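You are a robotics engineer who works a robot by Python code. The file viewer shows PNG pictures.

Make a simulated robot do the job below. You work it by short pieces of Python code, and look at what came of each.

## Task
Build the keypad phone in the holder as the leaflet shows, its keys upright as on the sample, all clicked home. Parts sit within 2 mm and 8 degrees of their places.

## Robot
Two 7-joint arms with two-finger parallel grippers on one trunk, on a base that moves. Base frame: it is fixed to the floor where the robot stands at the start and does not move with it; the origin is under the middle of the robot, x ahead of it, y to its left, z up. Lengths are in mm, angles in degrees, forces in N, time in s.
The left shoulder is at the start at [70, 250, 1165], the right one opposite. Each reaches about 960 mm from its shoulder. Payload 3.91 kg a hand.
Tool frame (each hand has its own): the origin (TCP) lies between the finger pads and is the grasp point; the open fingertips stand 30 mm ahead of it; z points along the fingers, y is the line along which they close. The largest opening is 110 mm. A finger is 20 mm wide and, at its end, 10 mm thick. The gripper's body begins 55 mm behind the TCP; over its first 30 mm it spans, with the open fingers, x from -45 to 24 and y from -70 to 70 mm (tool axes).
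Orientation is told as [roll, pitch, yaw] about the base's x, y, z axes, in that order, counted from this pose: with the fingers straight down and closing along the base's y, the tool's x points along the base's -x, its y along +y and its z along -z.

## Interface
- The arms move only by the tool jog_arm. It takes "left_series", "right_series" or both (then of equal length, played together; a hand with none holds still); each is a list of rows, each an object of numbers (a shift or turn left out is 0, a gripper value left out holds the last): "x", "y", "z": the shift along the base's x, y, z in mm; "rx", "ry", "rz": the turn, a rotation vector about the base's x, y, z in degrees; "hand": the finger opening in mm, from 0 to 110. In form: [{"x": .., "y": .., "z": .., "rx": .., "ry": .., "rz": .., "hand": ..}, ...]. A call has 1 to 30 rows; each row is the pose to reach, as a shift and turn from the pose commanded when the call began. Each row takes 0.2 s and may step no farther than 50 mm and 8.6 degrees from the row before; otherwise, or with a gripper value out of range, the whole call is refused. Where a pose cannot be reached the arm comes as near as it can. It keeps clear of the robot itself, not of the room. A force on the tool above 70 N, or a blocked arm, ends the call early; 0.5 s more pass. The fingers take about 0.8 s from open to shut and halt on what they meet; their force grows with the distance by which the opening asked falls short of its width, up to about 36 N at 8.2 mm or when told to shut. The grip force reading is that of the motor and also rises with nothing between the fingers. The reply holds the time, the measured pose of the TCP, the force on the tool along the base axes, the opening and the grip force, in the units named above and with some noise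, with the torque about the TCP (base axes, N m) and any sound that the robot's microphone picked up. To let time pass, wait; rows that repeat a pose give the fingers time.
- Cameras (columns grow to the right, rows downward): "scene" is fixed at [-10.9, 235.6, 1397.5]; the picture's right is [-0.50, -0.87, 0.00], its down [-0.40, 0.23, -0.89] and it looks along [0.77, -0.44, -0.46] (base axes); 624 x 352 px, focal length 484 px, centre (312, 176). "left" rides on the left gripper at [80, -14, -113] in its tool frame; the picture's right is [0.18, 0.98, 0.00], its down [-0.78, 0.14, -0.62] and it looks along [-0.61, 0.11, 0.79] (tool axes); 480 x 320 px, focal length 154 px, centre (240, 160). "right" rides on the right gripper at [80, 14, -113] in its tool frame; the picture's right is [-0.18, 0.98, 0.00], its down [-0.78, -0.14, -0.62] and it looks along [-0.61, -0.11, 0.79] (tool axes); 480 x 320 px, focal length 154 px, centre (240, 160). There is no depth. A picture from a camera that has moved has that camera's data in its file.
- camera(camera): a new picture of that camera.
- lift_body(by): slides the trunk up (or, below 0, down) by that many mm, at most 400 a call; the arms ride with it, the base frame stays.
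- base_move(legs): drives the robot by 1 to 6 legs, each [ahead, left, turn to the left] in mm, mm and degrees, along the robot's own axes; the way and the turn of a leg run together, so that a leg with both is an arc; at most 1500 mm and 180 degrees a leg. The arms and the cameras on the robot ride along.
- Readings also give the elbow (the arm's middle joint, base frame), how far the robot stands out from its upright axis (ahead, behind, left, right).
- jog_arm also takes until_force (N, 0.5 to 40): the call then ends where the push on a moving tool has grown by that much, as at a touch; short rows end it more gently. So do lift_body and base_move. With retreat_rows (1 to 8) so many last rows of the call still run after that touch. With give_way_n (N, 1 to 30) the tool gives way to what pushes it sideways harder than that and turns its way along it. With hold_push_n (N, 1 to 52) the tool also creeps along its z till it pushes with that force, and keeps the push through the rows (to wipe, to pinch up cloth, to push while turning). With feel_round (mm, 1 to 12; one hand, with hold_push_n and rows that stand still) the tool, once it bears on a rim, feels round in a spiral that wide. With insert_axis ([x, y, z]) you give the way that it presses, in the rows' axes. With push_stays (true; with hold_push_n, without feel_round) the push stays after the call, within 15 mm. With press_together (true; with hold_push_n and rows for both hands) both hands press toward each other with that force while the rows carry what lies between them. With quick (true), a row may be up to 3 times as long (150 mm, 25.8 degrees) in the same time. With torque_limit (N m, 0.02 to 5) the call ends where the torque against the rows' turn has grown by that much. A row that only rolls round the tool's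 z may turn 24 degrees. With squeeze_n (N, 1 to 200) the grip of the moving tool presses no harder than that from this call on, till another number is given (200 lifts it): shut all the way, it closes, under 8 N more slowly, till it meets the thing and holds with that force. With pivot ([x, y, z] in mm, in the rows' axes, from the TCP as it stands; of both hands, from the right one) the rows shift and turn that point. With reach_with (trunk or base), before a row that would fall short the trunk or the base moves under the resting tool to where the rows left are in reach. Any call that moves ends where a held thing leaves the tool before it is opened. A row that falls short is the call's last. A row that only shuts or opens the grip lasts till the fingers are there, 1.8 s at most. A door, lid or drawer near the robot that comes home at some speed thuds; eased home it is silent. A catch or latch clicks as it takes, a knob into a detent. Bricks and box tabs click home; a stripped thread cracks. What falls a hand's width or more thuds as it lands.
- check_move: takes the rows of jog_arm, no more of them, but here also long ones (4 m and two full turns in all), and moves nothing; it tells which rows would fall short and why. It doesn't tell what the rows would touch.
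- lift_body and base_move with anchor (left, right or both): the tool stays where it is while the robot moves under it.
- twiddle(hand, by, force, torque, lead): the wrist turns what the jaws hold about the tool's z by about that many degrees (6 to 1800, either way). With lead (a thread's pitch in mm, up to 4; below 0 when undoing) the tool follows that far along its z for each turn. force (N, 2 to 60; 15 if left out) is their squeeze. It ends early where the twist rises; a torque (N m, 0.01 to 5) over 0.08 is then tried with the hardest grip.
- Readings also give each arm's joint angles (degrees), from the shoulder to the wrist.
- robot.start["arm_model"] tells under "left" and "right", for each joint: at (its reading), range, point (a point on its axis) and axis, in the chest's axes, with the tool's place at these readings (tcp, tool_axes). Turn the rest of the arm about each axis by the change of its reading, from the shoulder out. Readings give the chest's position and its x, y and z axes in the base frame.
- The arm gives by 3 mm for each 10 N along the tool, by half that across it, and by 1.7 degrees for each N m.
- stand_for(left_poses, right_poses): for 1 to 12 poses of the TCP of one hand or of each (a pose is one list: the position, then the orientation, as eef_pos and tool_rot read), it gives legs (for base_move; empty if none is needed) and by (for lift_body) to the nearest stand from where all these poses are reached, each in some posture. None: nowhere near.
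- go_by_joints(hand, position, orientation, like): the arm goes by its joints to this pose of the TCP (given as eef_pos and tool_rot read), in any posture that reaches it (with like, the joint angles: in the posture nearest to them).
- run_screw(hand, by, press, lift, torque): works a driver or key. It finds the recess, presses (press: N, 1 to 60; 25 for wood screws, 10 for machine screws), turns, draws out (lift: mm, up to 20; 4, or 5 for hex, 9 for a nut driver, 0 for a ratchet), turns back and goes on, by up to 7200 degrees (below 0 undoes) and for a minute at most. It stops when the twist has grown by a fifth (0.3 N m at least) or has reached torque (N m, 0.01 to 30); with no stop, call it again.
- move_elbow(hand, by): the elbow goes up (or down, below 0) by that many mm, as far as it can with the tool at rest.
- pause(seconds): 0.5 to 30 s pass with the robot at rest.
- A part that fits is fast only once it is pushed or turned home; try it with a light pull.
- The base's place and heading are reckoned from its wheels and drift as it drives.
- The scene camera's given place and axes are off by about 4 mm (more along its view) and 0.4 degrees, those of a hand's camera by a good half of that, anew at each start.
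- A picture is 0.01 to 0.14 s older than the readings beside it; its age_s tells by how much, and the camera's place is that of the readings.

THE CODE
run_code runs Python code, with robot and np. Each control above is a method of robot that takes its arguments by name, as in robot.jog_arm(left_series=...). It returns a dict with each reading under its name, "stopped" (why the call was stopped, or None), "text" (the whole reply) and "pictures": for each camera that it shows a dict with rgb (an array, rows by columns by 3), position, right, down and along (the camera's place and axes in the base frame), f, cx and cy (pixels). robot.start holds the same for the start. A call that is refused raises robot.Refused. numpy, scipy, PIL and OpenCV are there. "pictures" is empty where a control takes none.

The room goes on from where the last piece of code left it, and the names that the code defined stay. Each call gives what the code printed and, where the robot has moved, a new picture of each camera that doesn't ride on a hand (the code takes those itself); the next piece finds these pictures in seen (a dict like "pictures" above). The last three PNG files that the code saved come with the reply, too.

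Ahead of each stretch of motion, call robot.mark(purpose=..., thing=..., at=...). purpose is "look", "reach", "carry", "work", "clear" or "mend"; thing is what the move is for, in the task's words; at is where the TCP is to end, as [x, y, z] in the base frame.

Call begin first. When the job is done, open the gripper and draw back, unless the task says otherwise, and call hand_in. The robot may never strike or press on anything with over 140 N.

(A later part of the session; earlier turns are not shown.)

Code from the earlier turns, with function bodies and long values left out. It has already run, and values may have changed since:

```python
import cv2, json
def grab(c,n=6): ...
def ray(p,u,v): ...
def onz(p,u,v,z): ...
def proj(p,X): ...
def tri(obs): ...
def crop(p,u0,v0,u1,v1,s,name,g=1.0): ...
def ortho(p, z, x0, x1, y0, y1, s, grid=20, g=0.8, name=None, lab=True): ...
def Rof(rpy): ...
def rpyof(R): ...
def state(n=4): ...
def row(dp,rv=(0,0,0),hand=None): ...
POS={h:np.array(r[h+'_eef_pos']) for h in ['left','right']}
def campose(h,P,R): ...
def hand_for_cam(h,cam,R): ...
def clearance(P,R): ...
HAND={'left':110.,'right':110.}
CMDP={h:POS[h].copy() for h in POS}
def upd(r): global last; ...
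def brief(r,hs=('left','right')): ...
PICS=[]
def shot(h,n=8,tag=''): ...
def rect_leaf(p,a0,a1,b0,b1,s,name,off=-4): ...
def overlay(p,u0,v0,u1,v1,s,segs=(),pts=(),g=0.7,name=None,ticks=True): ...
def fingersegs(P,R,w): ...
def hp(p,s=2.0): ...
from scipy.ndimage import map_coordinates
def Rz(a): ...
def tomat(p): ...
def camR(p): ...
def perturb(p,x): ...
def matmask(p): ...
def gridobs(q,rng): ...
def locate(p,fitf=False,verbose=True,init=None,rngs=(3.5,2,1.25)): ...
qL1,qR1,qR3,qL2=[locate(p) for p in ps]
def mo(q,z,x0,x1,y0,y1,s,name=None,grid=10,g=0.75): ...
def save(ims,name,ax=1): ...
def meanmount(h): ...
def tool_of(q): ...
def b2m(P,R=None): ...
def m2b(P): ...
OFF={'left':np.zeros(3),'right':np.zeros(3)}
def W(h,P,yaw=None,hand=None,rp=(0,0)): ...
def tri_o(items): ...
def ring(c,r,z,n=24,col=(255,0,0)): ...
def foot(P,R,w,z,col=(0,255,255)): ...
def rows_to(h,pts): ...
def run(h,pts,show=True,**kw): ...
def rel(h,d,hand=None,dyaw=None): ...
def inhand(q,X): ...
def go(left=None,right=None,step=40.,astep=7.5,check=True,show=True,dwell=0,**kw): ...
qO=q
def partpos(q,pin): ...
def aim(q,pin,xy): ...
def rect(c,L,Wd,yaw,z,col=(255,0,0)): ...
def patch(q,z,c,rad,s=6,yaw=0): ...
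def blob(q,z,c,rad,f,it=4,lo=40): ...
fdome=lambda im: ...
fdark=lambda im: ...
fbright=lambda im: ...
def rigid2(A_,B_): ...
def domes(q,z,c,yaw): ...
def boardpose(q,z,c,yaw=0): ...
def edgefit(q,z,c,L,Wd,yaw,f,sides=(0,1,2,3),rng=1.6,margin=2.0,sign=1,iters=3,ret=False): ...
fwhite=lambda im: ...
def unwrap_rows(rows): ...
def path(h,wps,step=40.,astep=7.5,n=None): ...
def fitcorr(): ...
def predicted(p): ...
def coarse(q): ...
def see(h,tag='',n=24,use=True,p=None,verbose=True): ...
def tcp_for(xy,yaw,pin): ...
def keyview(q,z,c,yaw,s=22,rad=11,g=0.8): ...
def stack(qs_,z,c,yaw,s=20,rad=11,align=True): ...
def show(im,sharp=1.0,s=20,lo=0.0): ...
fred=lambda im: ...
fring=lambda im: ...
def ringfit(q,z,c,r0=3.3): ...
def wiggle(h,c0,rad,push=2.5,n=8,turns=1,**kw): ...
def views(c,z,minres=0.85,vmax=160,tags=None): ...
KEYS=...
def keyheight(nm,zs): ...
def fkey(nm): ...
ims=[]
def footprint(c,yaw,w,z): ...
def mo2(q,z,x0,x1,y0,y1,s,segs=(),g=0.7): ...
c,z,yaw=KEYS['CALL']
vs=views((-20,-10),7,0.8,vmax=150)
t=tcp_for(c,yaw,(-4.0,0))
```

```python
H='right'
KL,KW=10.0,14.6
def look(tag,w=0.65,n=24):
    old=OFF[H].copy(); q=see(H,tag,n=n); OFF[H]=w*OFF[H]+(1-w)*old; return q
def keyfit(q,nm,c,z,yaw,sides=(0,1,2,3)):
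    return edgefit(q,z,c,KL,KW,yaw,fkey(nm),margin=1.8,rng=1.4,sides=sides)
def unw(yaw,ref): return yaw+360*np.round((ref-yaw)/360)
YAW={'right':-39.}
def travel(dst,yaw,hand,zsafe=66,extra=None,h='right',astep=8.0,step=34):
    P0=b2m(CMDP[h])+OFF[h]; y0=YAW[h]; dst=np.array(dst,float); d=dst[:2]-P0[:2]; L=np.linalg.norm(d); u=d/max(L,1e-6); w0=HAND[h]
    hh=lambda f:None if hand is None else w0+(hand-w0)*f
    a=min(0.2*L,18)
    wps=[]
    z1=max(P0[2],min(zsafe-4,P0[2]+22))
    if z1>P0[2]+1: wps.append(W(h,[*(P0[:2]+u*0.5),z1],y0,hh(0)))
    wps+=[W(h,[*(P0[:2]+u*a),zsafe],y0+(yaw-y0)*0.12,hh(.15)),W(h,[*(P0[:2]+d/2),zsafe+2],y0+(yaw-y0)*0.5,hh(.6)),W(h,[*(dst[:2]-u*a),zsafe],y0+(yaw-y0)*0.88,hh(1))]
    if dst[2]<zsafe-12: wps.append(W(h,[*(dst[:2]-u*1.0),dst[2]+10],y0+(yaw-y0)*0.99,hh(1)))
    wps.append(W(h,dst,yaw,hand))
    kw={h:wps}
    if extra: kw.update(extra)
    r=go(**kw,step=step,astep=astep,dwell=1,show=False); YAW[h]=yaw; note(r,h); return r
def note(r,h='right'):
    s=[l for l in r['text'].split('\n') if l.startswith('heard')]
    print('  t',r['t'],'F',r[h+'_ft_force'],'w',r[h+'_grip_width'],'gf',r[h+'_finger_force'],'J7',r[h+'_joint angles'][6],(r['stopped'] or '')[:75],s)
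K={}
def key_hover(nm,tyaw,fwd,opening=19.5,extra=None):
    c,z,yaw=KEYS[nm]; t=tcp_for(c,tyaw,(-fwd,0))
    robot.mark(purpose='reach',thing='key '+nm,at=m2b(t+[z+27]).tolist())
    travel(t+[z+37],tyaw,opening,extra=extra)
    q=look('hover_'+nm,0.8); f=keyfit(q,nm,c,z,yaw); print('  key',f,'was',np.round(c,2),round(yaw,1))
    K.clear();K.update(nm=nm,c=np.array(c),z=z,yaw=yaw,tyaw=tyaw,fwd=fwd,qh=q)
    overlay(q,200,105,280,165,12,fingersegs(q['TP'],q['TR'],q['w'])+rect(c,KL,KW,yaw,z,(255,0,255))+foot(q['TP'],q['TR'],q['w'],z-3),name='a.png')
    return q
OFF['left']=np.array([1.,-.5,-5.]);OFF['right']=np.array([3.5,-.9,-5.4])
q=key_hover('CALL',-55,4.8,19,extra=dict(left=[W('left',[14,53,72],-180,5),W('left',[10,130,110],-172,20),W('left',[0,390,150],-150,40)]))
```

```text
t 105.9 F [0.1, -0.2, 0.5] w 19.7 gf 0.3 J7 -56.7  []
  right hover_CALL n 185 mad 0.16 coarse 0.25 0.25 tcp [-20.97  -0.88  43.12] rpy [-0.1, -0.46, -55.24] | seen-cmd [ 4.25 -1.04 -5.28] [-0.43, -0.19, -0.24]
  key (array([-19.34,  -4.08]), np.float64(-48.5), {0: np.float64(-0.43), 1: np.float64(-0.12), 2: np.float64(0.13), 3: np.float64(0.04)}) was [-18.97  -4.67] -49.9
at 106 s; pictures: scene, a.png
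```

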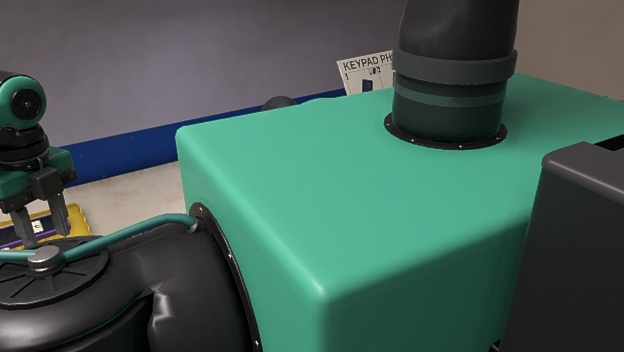

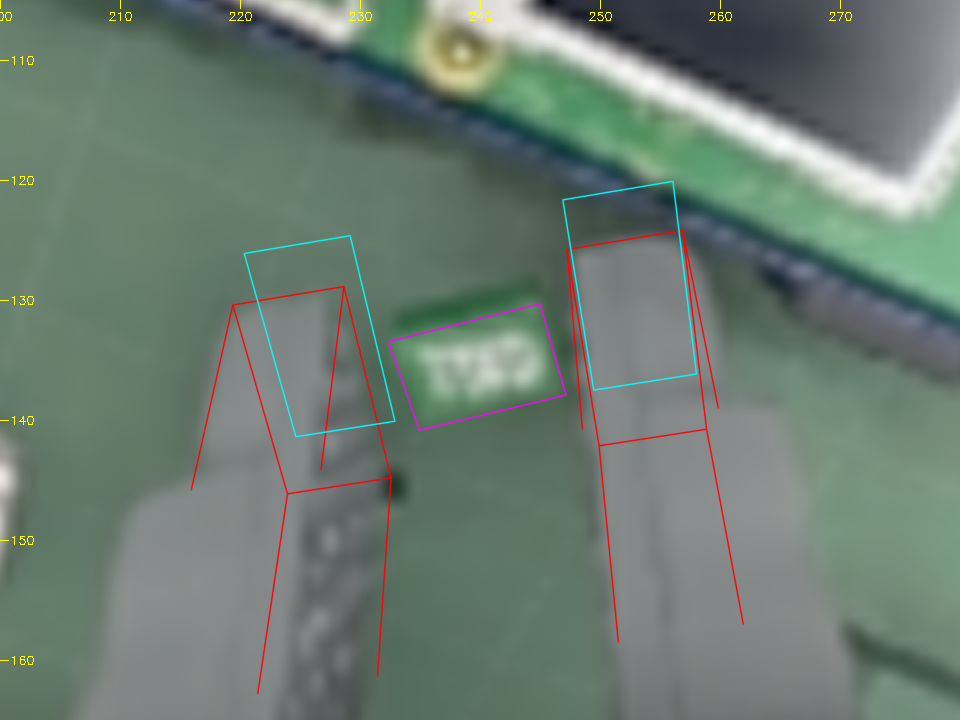

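```python
def key_low(d,tol=0.5,lat=1.3,maxit=2):
    t=tcp_for(K['c'],K['tyaw'],(-K['fwd'],0)); zt=K['z']-d+30
    r=run(H,[W(H,t+[z]) for z in (zt+5.5,zt+1.8,zt,zt)],until_force=3,show=False); note(r)
    for it in range(maxit+1):
        q=look('low_'+K['nm']); e=np.array(t+[zt])-q['TP']; el=q['TR'].T@e
        print('  err',e.round(2),'tool',el.round(2))
        if r['stopped'] or (abs(e[2])<=tol and abs(el[1])<=lat and abs(el[0])<=1.2) or it==maxit: break
        r=run(H,[rel(H,e*0.75)]*2,show=False); note(r)
    K['ql']=q; return r['stopped'] is None
def key_close(sq=12):
    r=run(H,[rel(H,[0,0,0],0)],squeeze_n=sq,show=False); note(r)
    q=look('grip_'+K['nm'],0.5); nm=K['nm']; ty=rpyof(q['TR'])[2]
    ky=ty+180*np.round((K['yaw']-ty)/180)
    pin0=inhand(q,[*K['c'],K['z']]); pin0[1]=0; c0=partpos(q,pin0)
    f=keyfit(q,nm,c0[:2],K['z'],ky,sides=(0,2)); pin=inhand(q,[*f[0],K['z']]); pin[1]=0
    print('  in hand: before',pin0.round(2),'seen',pin.round(2),f,'grip depth %.2f'%(30-pin[2]))
    K.update(qg=q,pin=pin,pin0=pin0)
    overlay(q,215,115,265,155,20,rect(partpos(q,pin),KL,KW,ky,K['z'],(255,0,255)),name='a.png')
    return q
if key_low(2.8): q=key_close()
```

```text
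t 107.0 F [-0.1, 0.7, 0.5] w 19.7 gf 0.0 J7 -56.8  []
  right low_CALL n 172 mad 0.13 coarse 0.25 0.75 tcp [-22.23  -0.46  31.96] rpy [-0.11, -0.43, -55.23] | seen-cmd [ 3.6  -0.73 -6.54] [-0.42, -0.16, -0.23]
  err [ 0.51 -0.28  1.24] tool [-0.53  0.25 -1.23]
  t 107.6 F [-0.2, -0.5, -0.3] w 19.7 gf 0.1 J7 -56.9  []
  right low_CALL n 174 mad 0.15 coarse 0.0 0.25 tcp [-21.65  -0.89  33.8 ] rpy [-0.11, -0.44, -55.24] | seen-cmd [ 3.8  -0.95 -5.63] [-0.42, -0.16, -0.24]
  err [-0.08  0.15 -0.6 ] tool [0.17 0.02 0.6 ]
  t 108.1 F [0.4, -0.2, -0.1] w 19.7 gf 0.0 J7 -56.8  []
  right low_CALL n 175 mad 0.13 coarse 0.25 0.0 tcp [-21.33   0.09  32.96] rpy [-0.13, -0.45, -55.24] | seen-cmd [ 4.18 -0.08 -6.02] [-0.45, -0.15, -0.24]
  err [-0.4  -0.83  0.24] tool [-0.46 -0.8  -0.23]
  t 108.9 F [0.4, 0.2, 1.3] w 15.8 gf 13.1 J7 -56.9  []
  right grip_CALL n 174 mad 0.13 coarse -0.5 -0.25 tcp [-21.28   0.63  32.92] rpy [0.05, -0.31, -55.24] | seen-cmd [ 4.23  0.45 -6.06] [-0.22, -0.22, -0.24]
  in hand: before [-5.52  0.   26.95] seen [-5.88  0.   26.95] (array([-17.81,  -4.3 ]), np.float64(-50.21), {0: None, 2: np.float64(0.1)}) grip depth 3.05
at 109 s; pictures: scene, a.png
```

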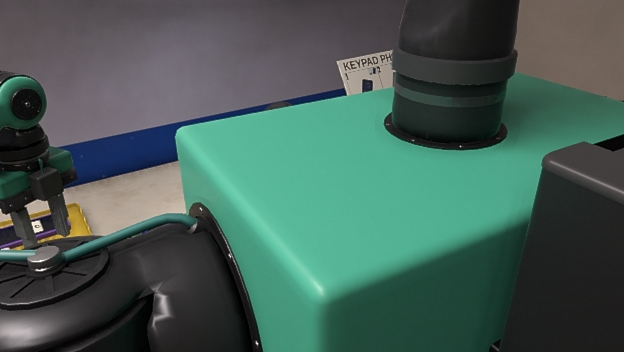

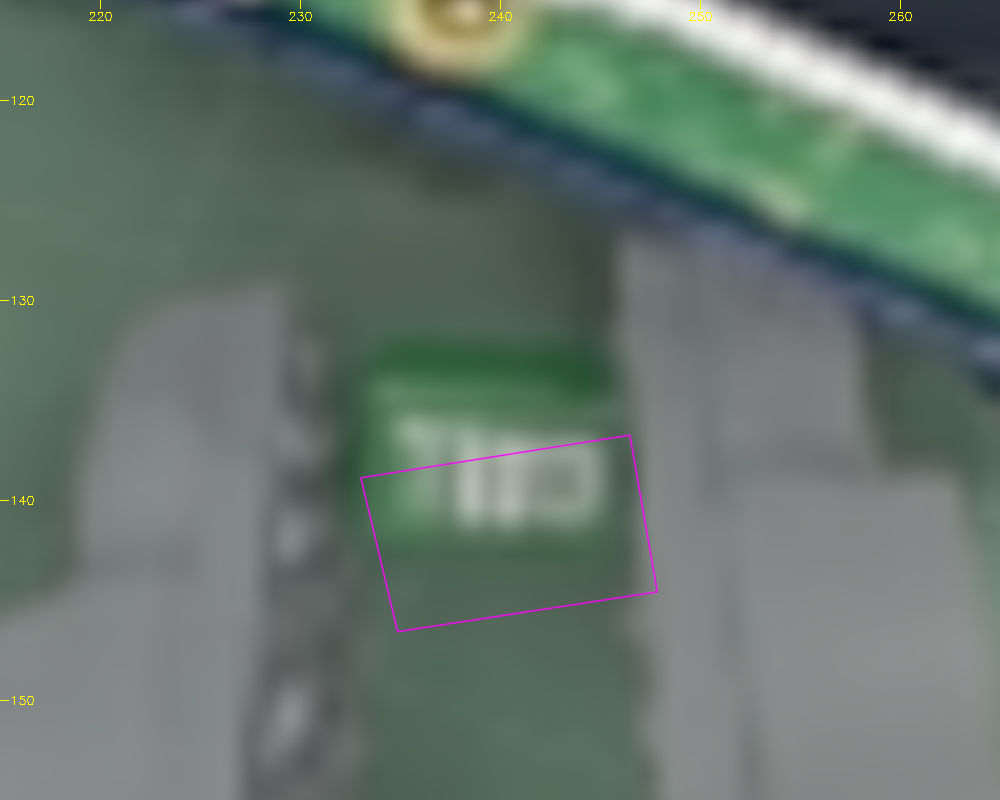

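```python
robot.mark(purpose='mend',thing='key CALL: grip anew',at=POS['right'].tolist())
r=run(H,[rel(H,[0,0,0],20.5)],show=False);note(r)
q=look('mend_CALL',0.5)
c0=onz(q,239.3,138.7,6)[:2]
f=keyfit(q,'CALL',c0,6,-70);print(c0,f)
overlay(q,215,115,265,155,20,rect(f[0],KL,KW,f[1],6,(255,0,255)),name='a.png')
```

```text
t 110.1 F [0.3, 0.3, -0.9] w 20.7 gf 0.0 J7 -56.9  []
  right mend_CALL n 175 mad 0.14 coarse -1.25 0.5 tcp [-21.04  -0.09  32.52] rpy [-0.19, -0.33, -55.28] | seen-cmd [ 4.46 -0.27 -6.46] [-0.38, -0.04, -0.28]
[-20.56262956  -1.96515289] (array([-20.27,  -0.5 ]), np.float64(-65.41), {0: np.float64(-0.32), 1: np.float64(-0.46), 2: np.float64(0.2), 3: np.float64(0.14)})
at 110 s; pictures: scene, a.png
```

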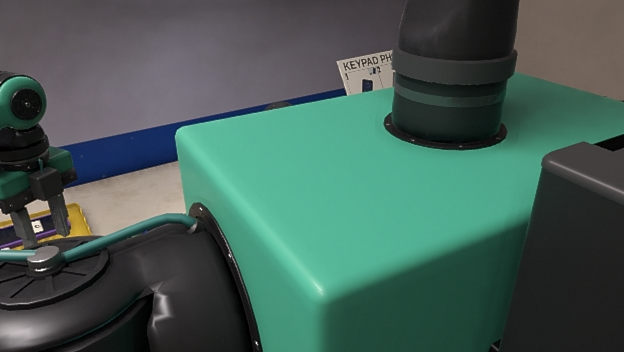

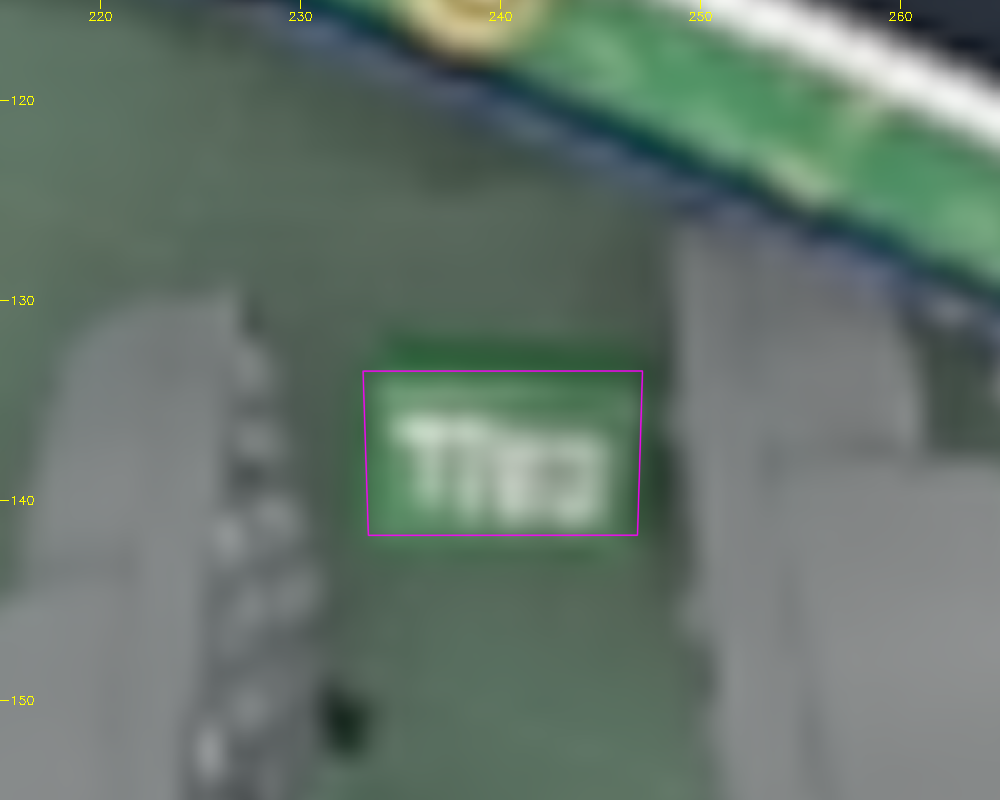

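```python
from scipy.optimize import minimize
TS=4
ta=np.arange(-5.5,5.51,1/TS);tb=np.arange(-7.75,7.76,1/TS);TA,TB=np.meshgrid(ta,tb,indexing='ij')
def kpatch(q,z,c,yaw,img=None):
    ca,sa=np.cos(np.radians(yaw)),np.sin(np.radians(yaw))
    uv=proj(q,np.stack([c[0]+ca*TA-sa*TB,c[1]+sa*TA+ca*TB,np.full(TA.shape,z)],-1))-.5
    g=q.setdefault('gray',cv2.GaussianBlur(q['rgb'].astype(np.float32).mean(2),(0,0),0.4))
    return map_coordinates(g,[uv[...,1],uv[...,0]],order=1)
def nrmz(a,m):
    a=a-cv2.GaussianBlur((a*m).astype(np.float32),(0,0),14)/cv2.GaussianBlur(m.astype(np.float32),(0,0),14).clip(1e-3); v=a[m]; v=v-v.mean(); return v/np.linalg.norm(v)
MFULL=(abs(TA)<=4.4)&(abs(TB)<=6.7); MGRIP=(abs(TA)<=4.4)&(abs(TB)<=5.6)
def tfit(q,nm,c,z,yaw,m=MFULL,fixyaw=False,span=1.5,T=None):
    t=nrmz(TPL[nm] if T is None else T,m)
    f=lambda x:-nrmz(kpatch(q,z,x[:2],yaw if fixyaw else x[2]*8),m)@t
    starts=[np.array([c[0]+a,c[1]+b,(yaw+d)/8]) for a in(-span,0,span) for b in(-span,0,span) for d in((0,) if fixyaw else(-8,0,8))]
    x0=min(starts,key=f); s=minimize(f,x0,method='Nelder-Mead',options=dict(xatol=.01,fatol=1e-5,initial_simplex=np.vstack([x0,x0+0.5*np.eye(3)])))
    return s.x[:2].round(2),round(float(yaw if fixyaw else s.x[2]*8),1),round(float(-s.fun),2)
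TPL={}
KEYS['CALL']=(np.array([-19.05,-4.55]),6.0,-49.5)
for nm,(c,z,yaw) in KEYS.items():
    vs=[k for k in views(c,z,0.7,vmax=150) if not(nm=='CALL' and k['tag'] in('grip_CALL','mend_CALL'))][:20]
    P_=[kpatch(k,z,c,yaw) for k in vs]; N_=np.array([nrmz(p,MFULL) for p in P_]); C_=N_@N_.T; ref=np.median(C_,1).argmax(); ok=np.where(C_[ref]>0.7)[0]
    TPL[nm]=np.mean([P_[i]/P_[i][MFULL].mean() for i in ok],0); print(nm,len(vs),len(ok),end='; ')
ims=[cv2.resize((np.clip((T-T.min())/(T.max()-T.min()),0,1)*255).astype(np.uint8)[::-1,::-1],None,fx=5,fy=5,interpolation=cv2.INTER_CUBIC) for T in TPL.values()]
save([np.concatenate(ims[i:i+5],1) for i in range(0,15,5)],'a.png',0)
print()
for k in (K['qh'],K['ql']): print(tfit(k,'CALL',KEYS['CALL'][0],6,-50))
print(tfit(K['qg'],'CALL',(-20.4,-1.5),6,-70),tfit(q,'CALL',(-20.4,-1.2),6,-70))
```

```text
CALL 17 17; END 19 19; 1 13 13; 2 7 7; # 20 20; 6 20 20; 7 17 17; 9 20 20; 5 17 17; 8 12 12; 4 10 10; 3 20 20; 0 12 12; * 6 6; MENU 7 7; 
(array([-18.96,  -4.55]), -52.1, 0.98)
(array([-18.97,  -4.56]), -48.6, 0.98)
(array([-20.23,  -1.37]), -69.3, 0.95) (array([-19.99,  -1.57]), -71.2, 0.97)
at 110 s; pictures: a.png
```

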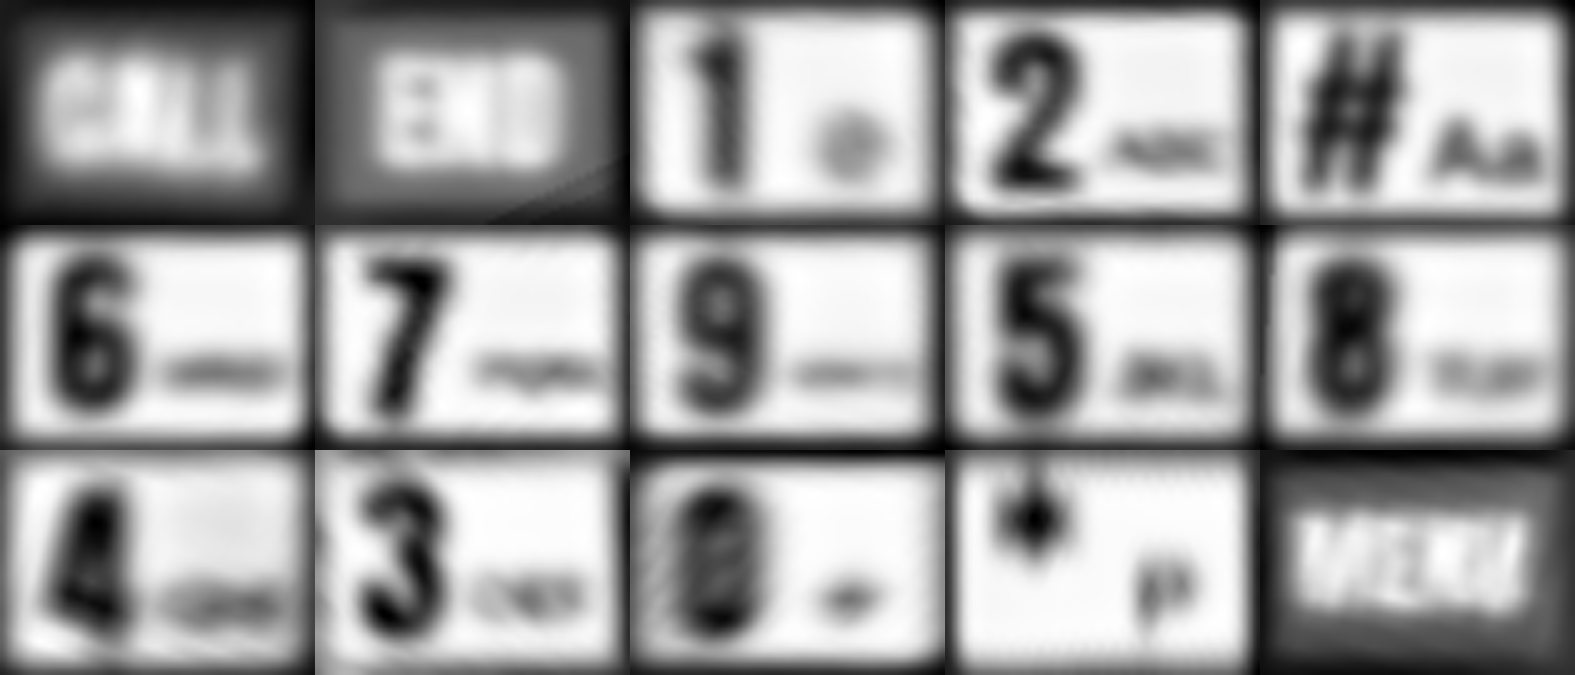

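```python
def key_close(sq=6):
    r=run(H,[rel(H,[0,0,0],0)],squeeze_n=sq,show=False); note(r)
    q=look('grip_'+K['nm'],0.5); nm=K['nm']; ty=rpyof(q['TR'])[2]
    ky=ty+180*np.round((K['yaw']-ty)/180)
    pin0=inhand(q,[*K['c'],K['z']]); c0=partpos(q,pin0*[1,0,1])
    f=tfit(q,nm,c0[:2],K['z'],ky,m=MGRIP); pin=inhand(q,[*f[0],K['z']])
    print('  in hand: before',pin0.round(2),'seen',pin.round(2),'skew %.1f'%(f[1]-ky),'ncc',f[2],'grip depth %.2f'%(30-pin[2]))
    K.update(qg=q,pin=pin,pin0=pin0,ky=ky)
    overlay(q,215,115,265,155,20,rect(partpos(q,pin),KL,KW,ky,K['z'],(255,0,255)),name='a.png')
    return q
K.update(c=np.array([-20.05,-1.5]),yaw=-70.5,tyaw=-70.3,fwd=2.0)
t=tcp_for(K['c'],-70.3,(-2,0));print(t)
r=run(H,[W(H,t+[33],y) for y in(-62.8,-70.3,-70.3)],until_force=3,show=False);note(r);YAW[H]=-70.3
q=look('low_CALL');print(inhand(q,[*K['c'],6]),tfit(q,'CALL',K['c'],6,-70))
```

```text
[-20.724190516846164, 0.3829410896240759]
  t 111.0 F [0.6, -0.4, -0.1] w 20.7 gf 0.1 J7 -41.8  []
  right low_CALL n 152 mad 0.13 coarse 1.0 -0.75 tcp [-21.5   -0.01  33.69] rpy [0.22, -0.38, -70.47] | seen-cmd [ 3.52 -0.51 -5.54] [-0.28, -0.33, -0.17]
[-1.70467165  0.76482511 27.70315336] (array([-20.01,  -1.39]), -68.4, 0.97)
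at 111 s; pictures: scene
```

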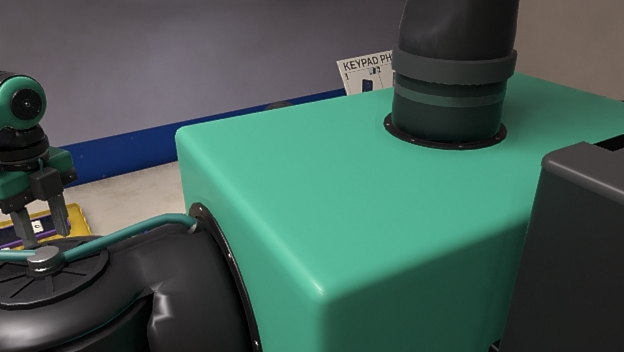

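```python
q=key_close(6)
```

```text
t 112.2 F [-0.3, 0.0, -0.7] w 14.1 gf 6.9 J7 -41.9  []
  right grip_CALL n 150 mad 0.12 coarse 1.5 0.5 tcp [-21.23  -0.5   34.09] rpy [-0.03, -0.43, -70.5] | seen-cmd [ 3.79 -1.   -5.13] [-0.41, -0.11, -0.2]
  in hand: before [-1.13  0.79 28.1 ] seen [-1.54 -0.37 28.11] skew 1.8 ncc 0.96 grip depth 1.89
at 112 s; pictures: scene, a.png
```

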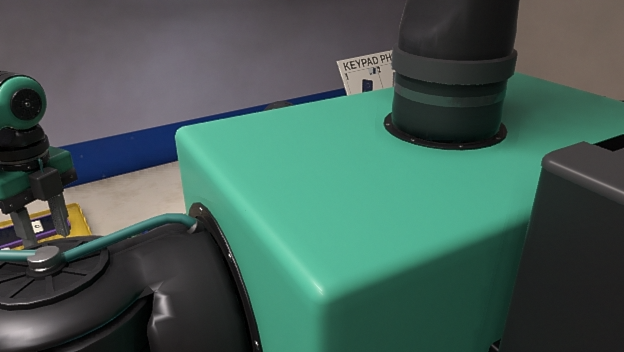

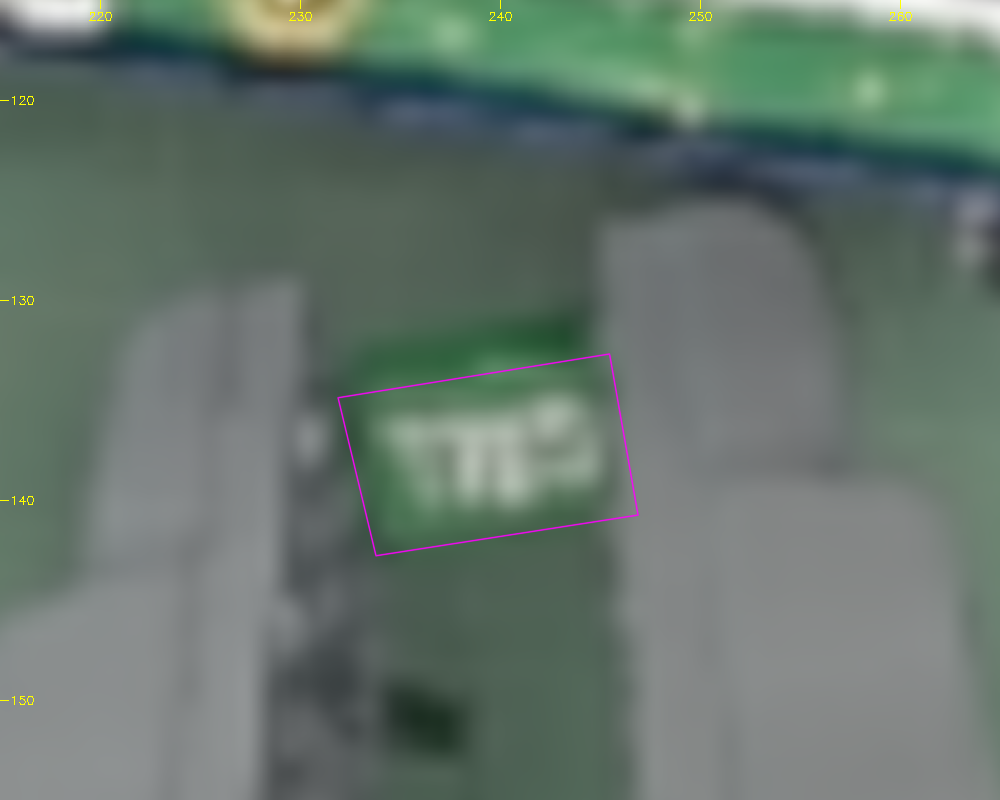

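```python
SLOT={nm:(i//3,i%3) for i,nm in enumerate(['CALL','MENU','END','1','2','3','4','5','6','7','8','9','*','0','#'])}
PITCH=np.array([11.76,16.36]); BRD=[np.array([-73.5,50.4]),0.0]; PLACED={}
ZB=19.6
def slotxy(nm):
    i,j=SLOT[nm]; return BRD[0]+(Rz(BRD[1])@np.array([(2-i)*PITCH[0],(1-j)*PITCH[1],0]))[:2]
def hidden(q,X):
    """is the point X behind the fingers, the held key or the gripper's body?"""
    a=q['TR'].T@(np.array(X)-q['TP']); b=q['TR'].T@(q['position']-q['TP']); P_=a+np.linspace(0,1,200)[:,None]*(b-a)
    f=(abs(P_[:,0])<11.5)&(P_[:,2]<31)&(P_[:,2]>-60)&(abs(P_[:,1])>q['w']/2-1)&(abs(P_[:,1])<q['w']/2+np.where(P_[:,2]<8,17,11.5))
    k=np.zeros(200,bool)
    if K.get('held'): k=(abs(P_[:,0]-K['pin'][0])<6)&(abs(P_[:,1])<8.5)&(P_[:,2]>K['pin'][2]-1)&(P_[:,2]<K['pin'][2]+7)
    uv=proj(q,np.array(X))
    return f.any() or k.any() or uv[1]>168 or uv[1]<4
def board_fit(q,update=True):
    A_=[];B_=[]
    for nm,(i,j) in SLOT.items():
        c=slotxy(nm); m=np.array([(2-i)*PITCH[0],(1-j)*PITCH[1]])
        if nm in PLACED: continue
        if any(hidden(q,[c[0]+a,c[1]+b,ZB+.2]) for a,b in((0,0),(3.5,0),(-3.5,0),(0,3.5),(0,-3.5))): continue
        # a seated key between the camera and the dome?
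        dd=(q['position'][:2]-c)/(q['position'][2]-ZB)*6
        if any(abs(c[0]+dd[0]-slotxy(o)[0])<5+3.5 and abs(c[1]+dd[1]-slotxy(o)[1])<7.3+3.5 for o in PLACED): continue
        A_.append(m);B_.append(blob(q,ZB+.15,c,3.6,fdome))
    if len(A_)<2: print('  board: too few domes',len(A_)); return None
    A_=np.array(A_);B_=np.array(B_); t,th,res=rigid2(A_,B_)
    if len(A_)<5: th=BRD[1]; t=(B_-(A_@Rz(th)[:2,:2].T)).mean(0)
    print('  board',t.round(2),'yaw %.2f'%th,'n',len(A_),'res %.2f'%res.std())
    if update: BRD[0],BRD[1]=t,th
    return t,th
def key_carry(pyaw):
    nm=K['nm']; K['held']=True; K['pyaw']=pyaw
    t=tcp_for(slotxy(nm),pyaw,K['pin']); zt=ZB+6+K['pin'][2]
    robot.mark(purpose='carry',thing='key '+nm,at=m2b(t+[zt]).tolist())
    travel(t+[zt+9],pyaw,None,zsafe=70)
    q=look('over_'+nm,0.8); board_fit(q); bp=partpos(q,K['pin']); ky=rpyof(q['TR'])[2]-pyaw
    f=tfit(q,nm,bp[:2],bp[2],ky,m=MGRIP); pin=inhand(q,[*f[0],bp[2]])
    print('  key',bp.round(2),'in hand now',pin.round(2),'skew %.1f'%(f[1]-ky),'ncc',f[2],'pocket',slotxy(nm).round(2))
    K['qo']=q; pic(q); return q
def pic(q,name='a.png'):
    nm=K['nm']; segs=[]
    for o in SLOT: segs+=rect(slotxy(o),10.8,15.4,BRD[1],ZB+2,(255,255,0) if o==nm else (0,120,255))
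    if K.get('held'): bp=partpos(q,K['pin']); segs+=rect(bp,KL,KW,rpyof(q['TR'])[2],bp[2],(255,0,255))
    save([overlay(q,195,75,285,170,9.5,segs),overlay(q,195,75,285,170,9.5,ticks=False)],name)
K['pin'][1]=-0.15
q=key_carry(0)
```

```text
t 114.8 F [-0.6, -0.1, 0.3] w 14.1 gf 7.4 J7 -101.2  []
  right over_CALL n 244 mad 0.17 coarse 0.25 0.25 tcp [-52.93  67.2   63.13] rpy [-0.16, -0.32, -0.17] | seen-cmd [ 2.38 -0.4  -5.04] [-0.16, -0.32, -0.17]
  board [-72.97  50.5 ] yaw 0.32 n 13 res 0.09
  key [-51.23  66.96  35.03] in hand now [-1.21 -0.4  28.11] skew 0.8 ncc 0.89 pocket [-49.54  66.99]
at 115 s; pictures: scene, a.png
```

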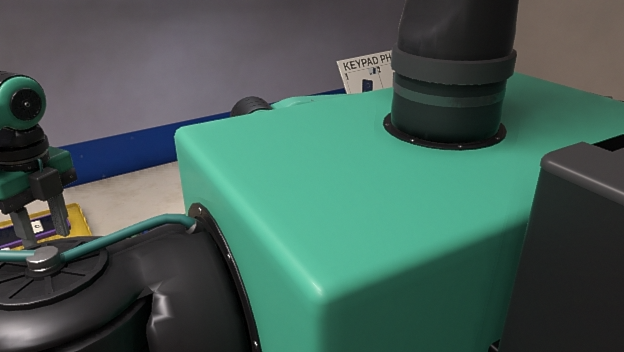

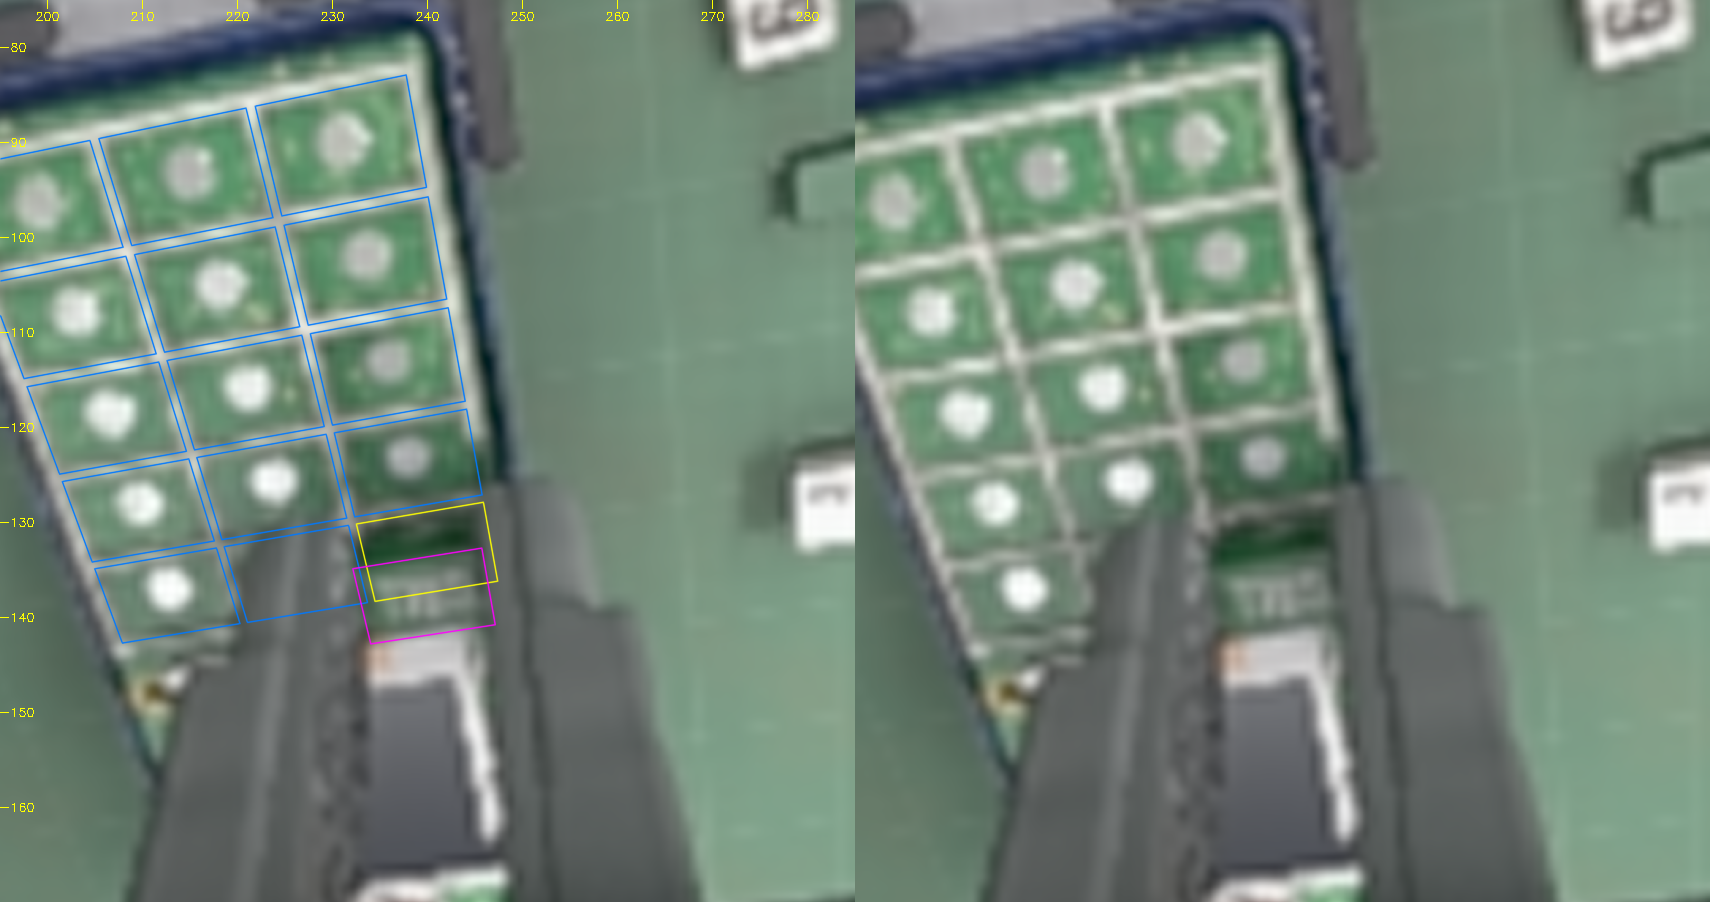

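```python
def key_state(tag):
    nm=K['nm']; q=look(tag+'_'+nm,0.5); board_fit(q); bp=partpos(q,K['pin']); ky=rpyof(q['TR'])[2]-K['pyaw']
    f=tfit(q,nm,bp[:2],bp[2],ky,m=MGRIP); pin=inhand(q,[*f[0],bp[2]])
    e=slotxy(nm)-bp[:2]; up_=bp[2]-6-ZB
    print('  key above seat %.2f'%up_,'to go',e.round(2),'in hand now',pin.round(2),'skew %.1f'%(f[1]-ky),'ncc',f[2],'tips z %.2f'%(q['TP'][2]-30))
    K.update(qd=q,e=e,up=up_); pic(q); return q
def key_down(f=2.0):
    q=K['qo']; t=aim(q,K['pin'],slotxy(K['nm'])); zt=ZB+6+K['pin'][2]
    zs=[zt+6.5,zt+4.5]+list(np.arange(zt+3.5,zt-4,-0.7))
    yaw=K['pyaw']+BRD[1]+0.17
    r=run(H,[W(H,t+[z],yaw) for z in zs],until_force=f,show=False); note(r)
    return key_state('down')
K['pin'][:2]=[-1.4,-0.3]
q=key_down()
```

```text
t 117.1 F [0.3, -0.3, 0.3] w 14.1 gf 7.6 J7 -102.1 stopped in row 9 (right hand): the force on the tool changed by as much as  []
  right down_CALL n 238 mad 0.17 coarse -0.75 1.0 tcp [-51.18  66.86  54.95] rpy [-0.2, -0.19, 0.32] | seen-cmd [ 2.57 -0.97 -3.01] [-0.2, -0.19, -0.17]
  board [-73.45  50.58] yaw 0.15 n 11 res 0.07
  key above seat 1.25 to go [-0.28  0.53] in hand now [-1.59 -0.37 28.11] skew 0.6 ncc 0.95 tips z 24.95
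at 117 s; pictures: scene, a.png
```

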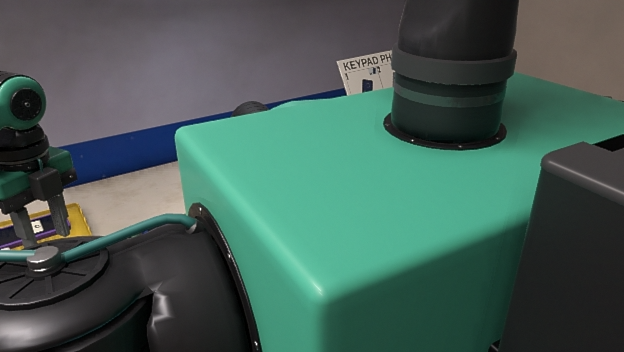

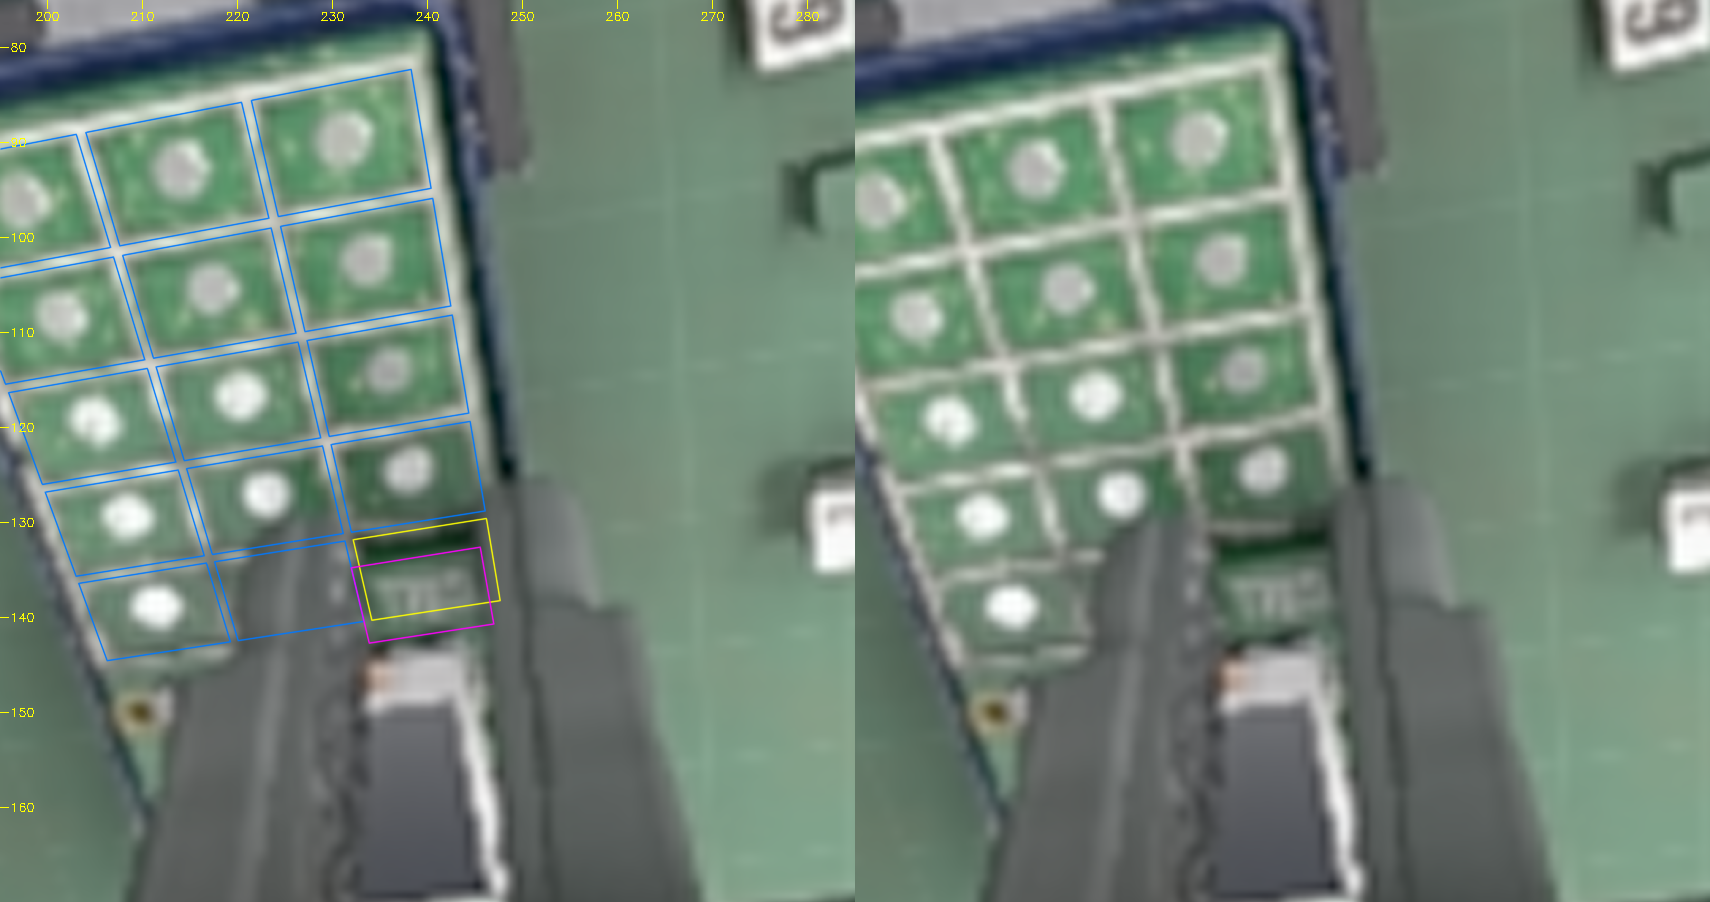

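```python
for nm,c in (('5',(59.5,211)),('8',(47.7,211)),('2',(71.2,211)),('0',(36,211)),('9',(47.7,194.7))):
    vs=views(c,13,0.5,vmax=165); ob=[]
    for k in vs:
        if hidden_any(k,c) if False else False: continue
        f=tfit(k,nm,c,13,0,fixyaw=True)
        if f[2]>0.8: ob.append((k,(*f[0],13)))
    if len(ob)>2:
        X,rs=tri_o(ob); print(nm,len(ob),X.round(2),np.round(np.mean(rs),2),set((o[0]['h'],o[0]['tag']) for o in ob).__len__(),np.ptp([o[0]['position'] for o in ob],axis=0).round())
# holder top and shell floor
print(tri_o([(qR3,(20.3,46.3,20)),(qL2,(19.6,52.3,20))]))
```

```text
5 11 [ 59.73 210.22  14.04] 0.08 11 [187.   3.  17.]
8 15 [ 47.91 210.2   13.91] 0.1 15 [187.   3.  17.]
2 6 [ 71.29 210.76  13.14] 0.02 6 [ 2.  2. 10.]
0 20 [ 36.16 210.01  13.98] 0.12 17 [211. 150. 103.]
9 15 [ 47.83 193.7   13.96] 0.09 15 [187.   3.  17.]
(array([21.7674056 , 49.98677582, 14.40243574]), [0.12190932243659441, 0.12190932243658466])
at 117 s; pictures: none, as the robot has not moved
```

```python
robot.mark(purpose='work',thing='key CALL: press home',at=POS['right'].tolist())
r=wiggle(H,K['e']*0.8,0.5,push=3,n=6,show=False);note(r)
q=key_state('wig')
```

```text
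t 119.1 F [-0.8, -0.2, 3.1] w 14.1 gf 7.3 J7 -102.1  []
  right wig_CALL n 235 mad 0.15 coarse -0.5 0.0 tcp [-51.66  67.6   54.72] rpy [-0.17, -0.19, 0.34] | seen-cmd [ 2.33 -0.65 -3.74] [-0.17, -0.19, -0.15]
  board [-73.58  50.8 ] yaw 0.13 n 12 res 0.05
  key above seat 1.02 to go [ 0.07 -0.01] in hand now [-1.63 -0.38 28.11] skew 0.8 ncc 0.95 tips z 24.72
at 119 s; pictures: scene, a.png
```

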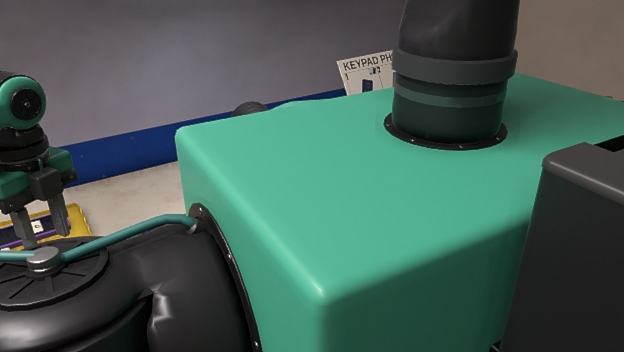

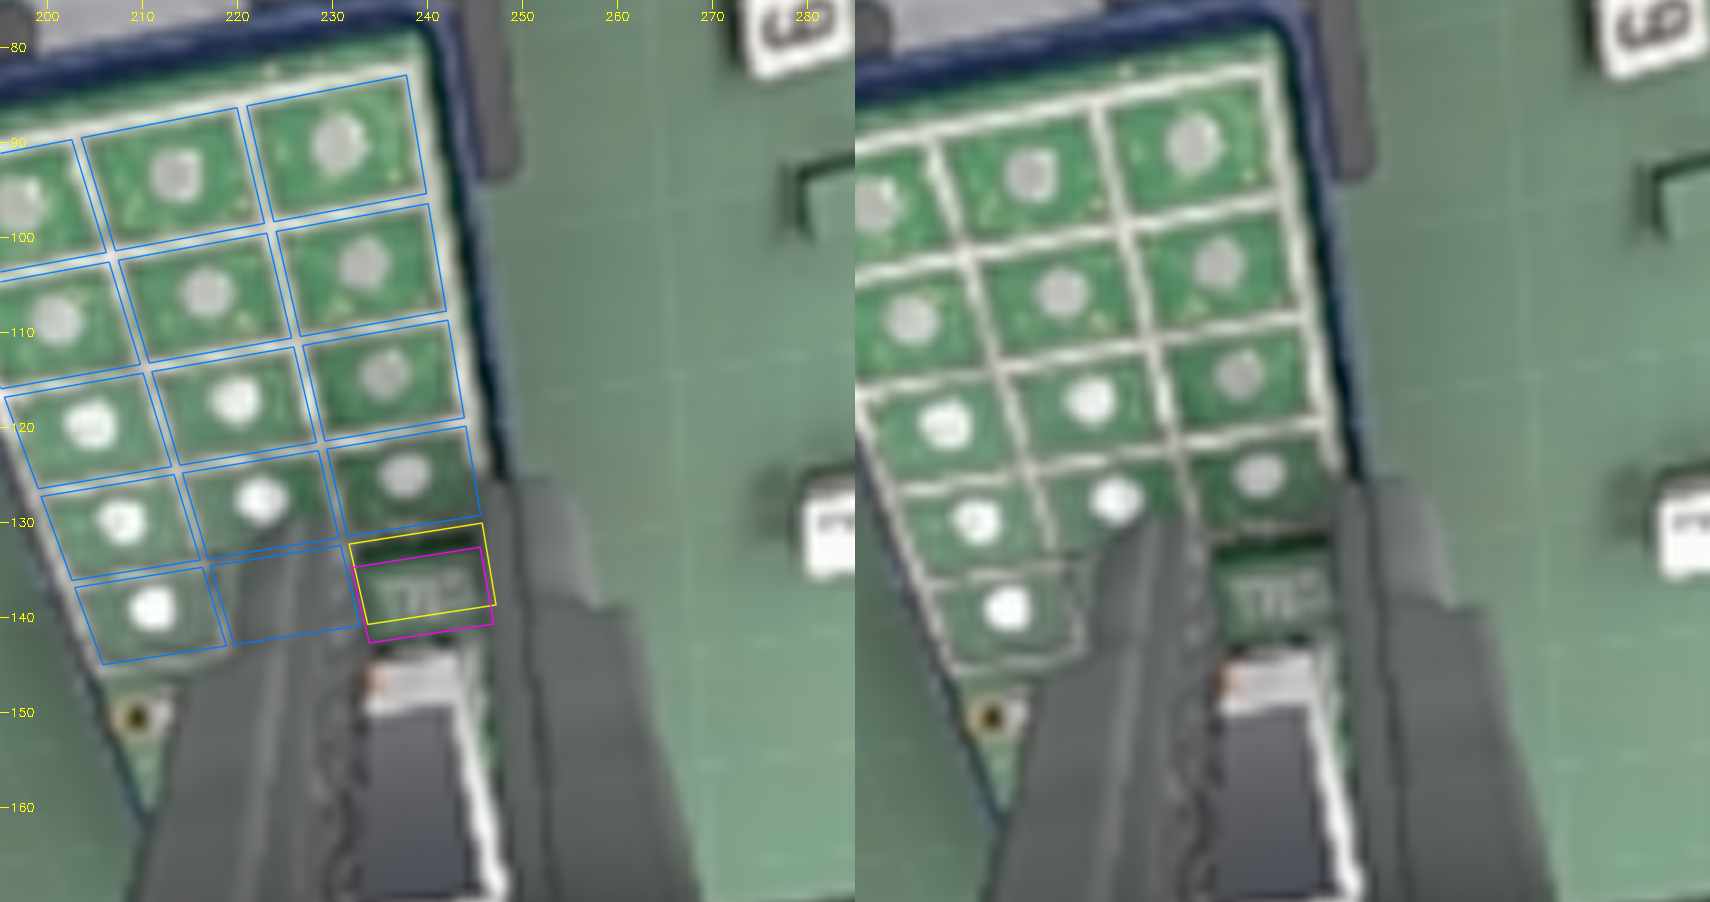

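```python
r=run(H,[rel(H,[0,0,-d],0) for d in np.arange(0.8,8.1,0.8)],until_force=8,squeeze_n=18,show=False);note(r)
q=key_state('press')
```

```text
t 120.9 F [0.0, 0.4, -0.8] w 13.6 gf 16.7 J7 -102.2 stopped in row 6 (right hand): the force on the tool changed by as much as  ['heard: snap']
  right press_CALL n 239 mad 0.16 coarse -0.5 0.5 tcp [-50.77  67.36  53.43] rpy [-0.22, -0.12, 0.35] | seen-cmd [ 3.21 -0.89 -4.03] [-0.22, -0.12, -0.14]
  board [-72.98  50.79] yaw 0.18 n 12 res 0.10
  key above seat -0.27 to go [-0.2   0.27] in hand now [-1.73 -0.37 28.11] skew 1.2 ncc 0.94 tips z 23.43
at 121 s; pictures: scene, a.png
```

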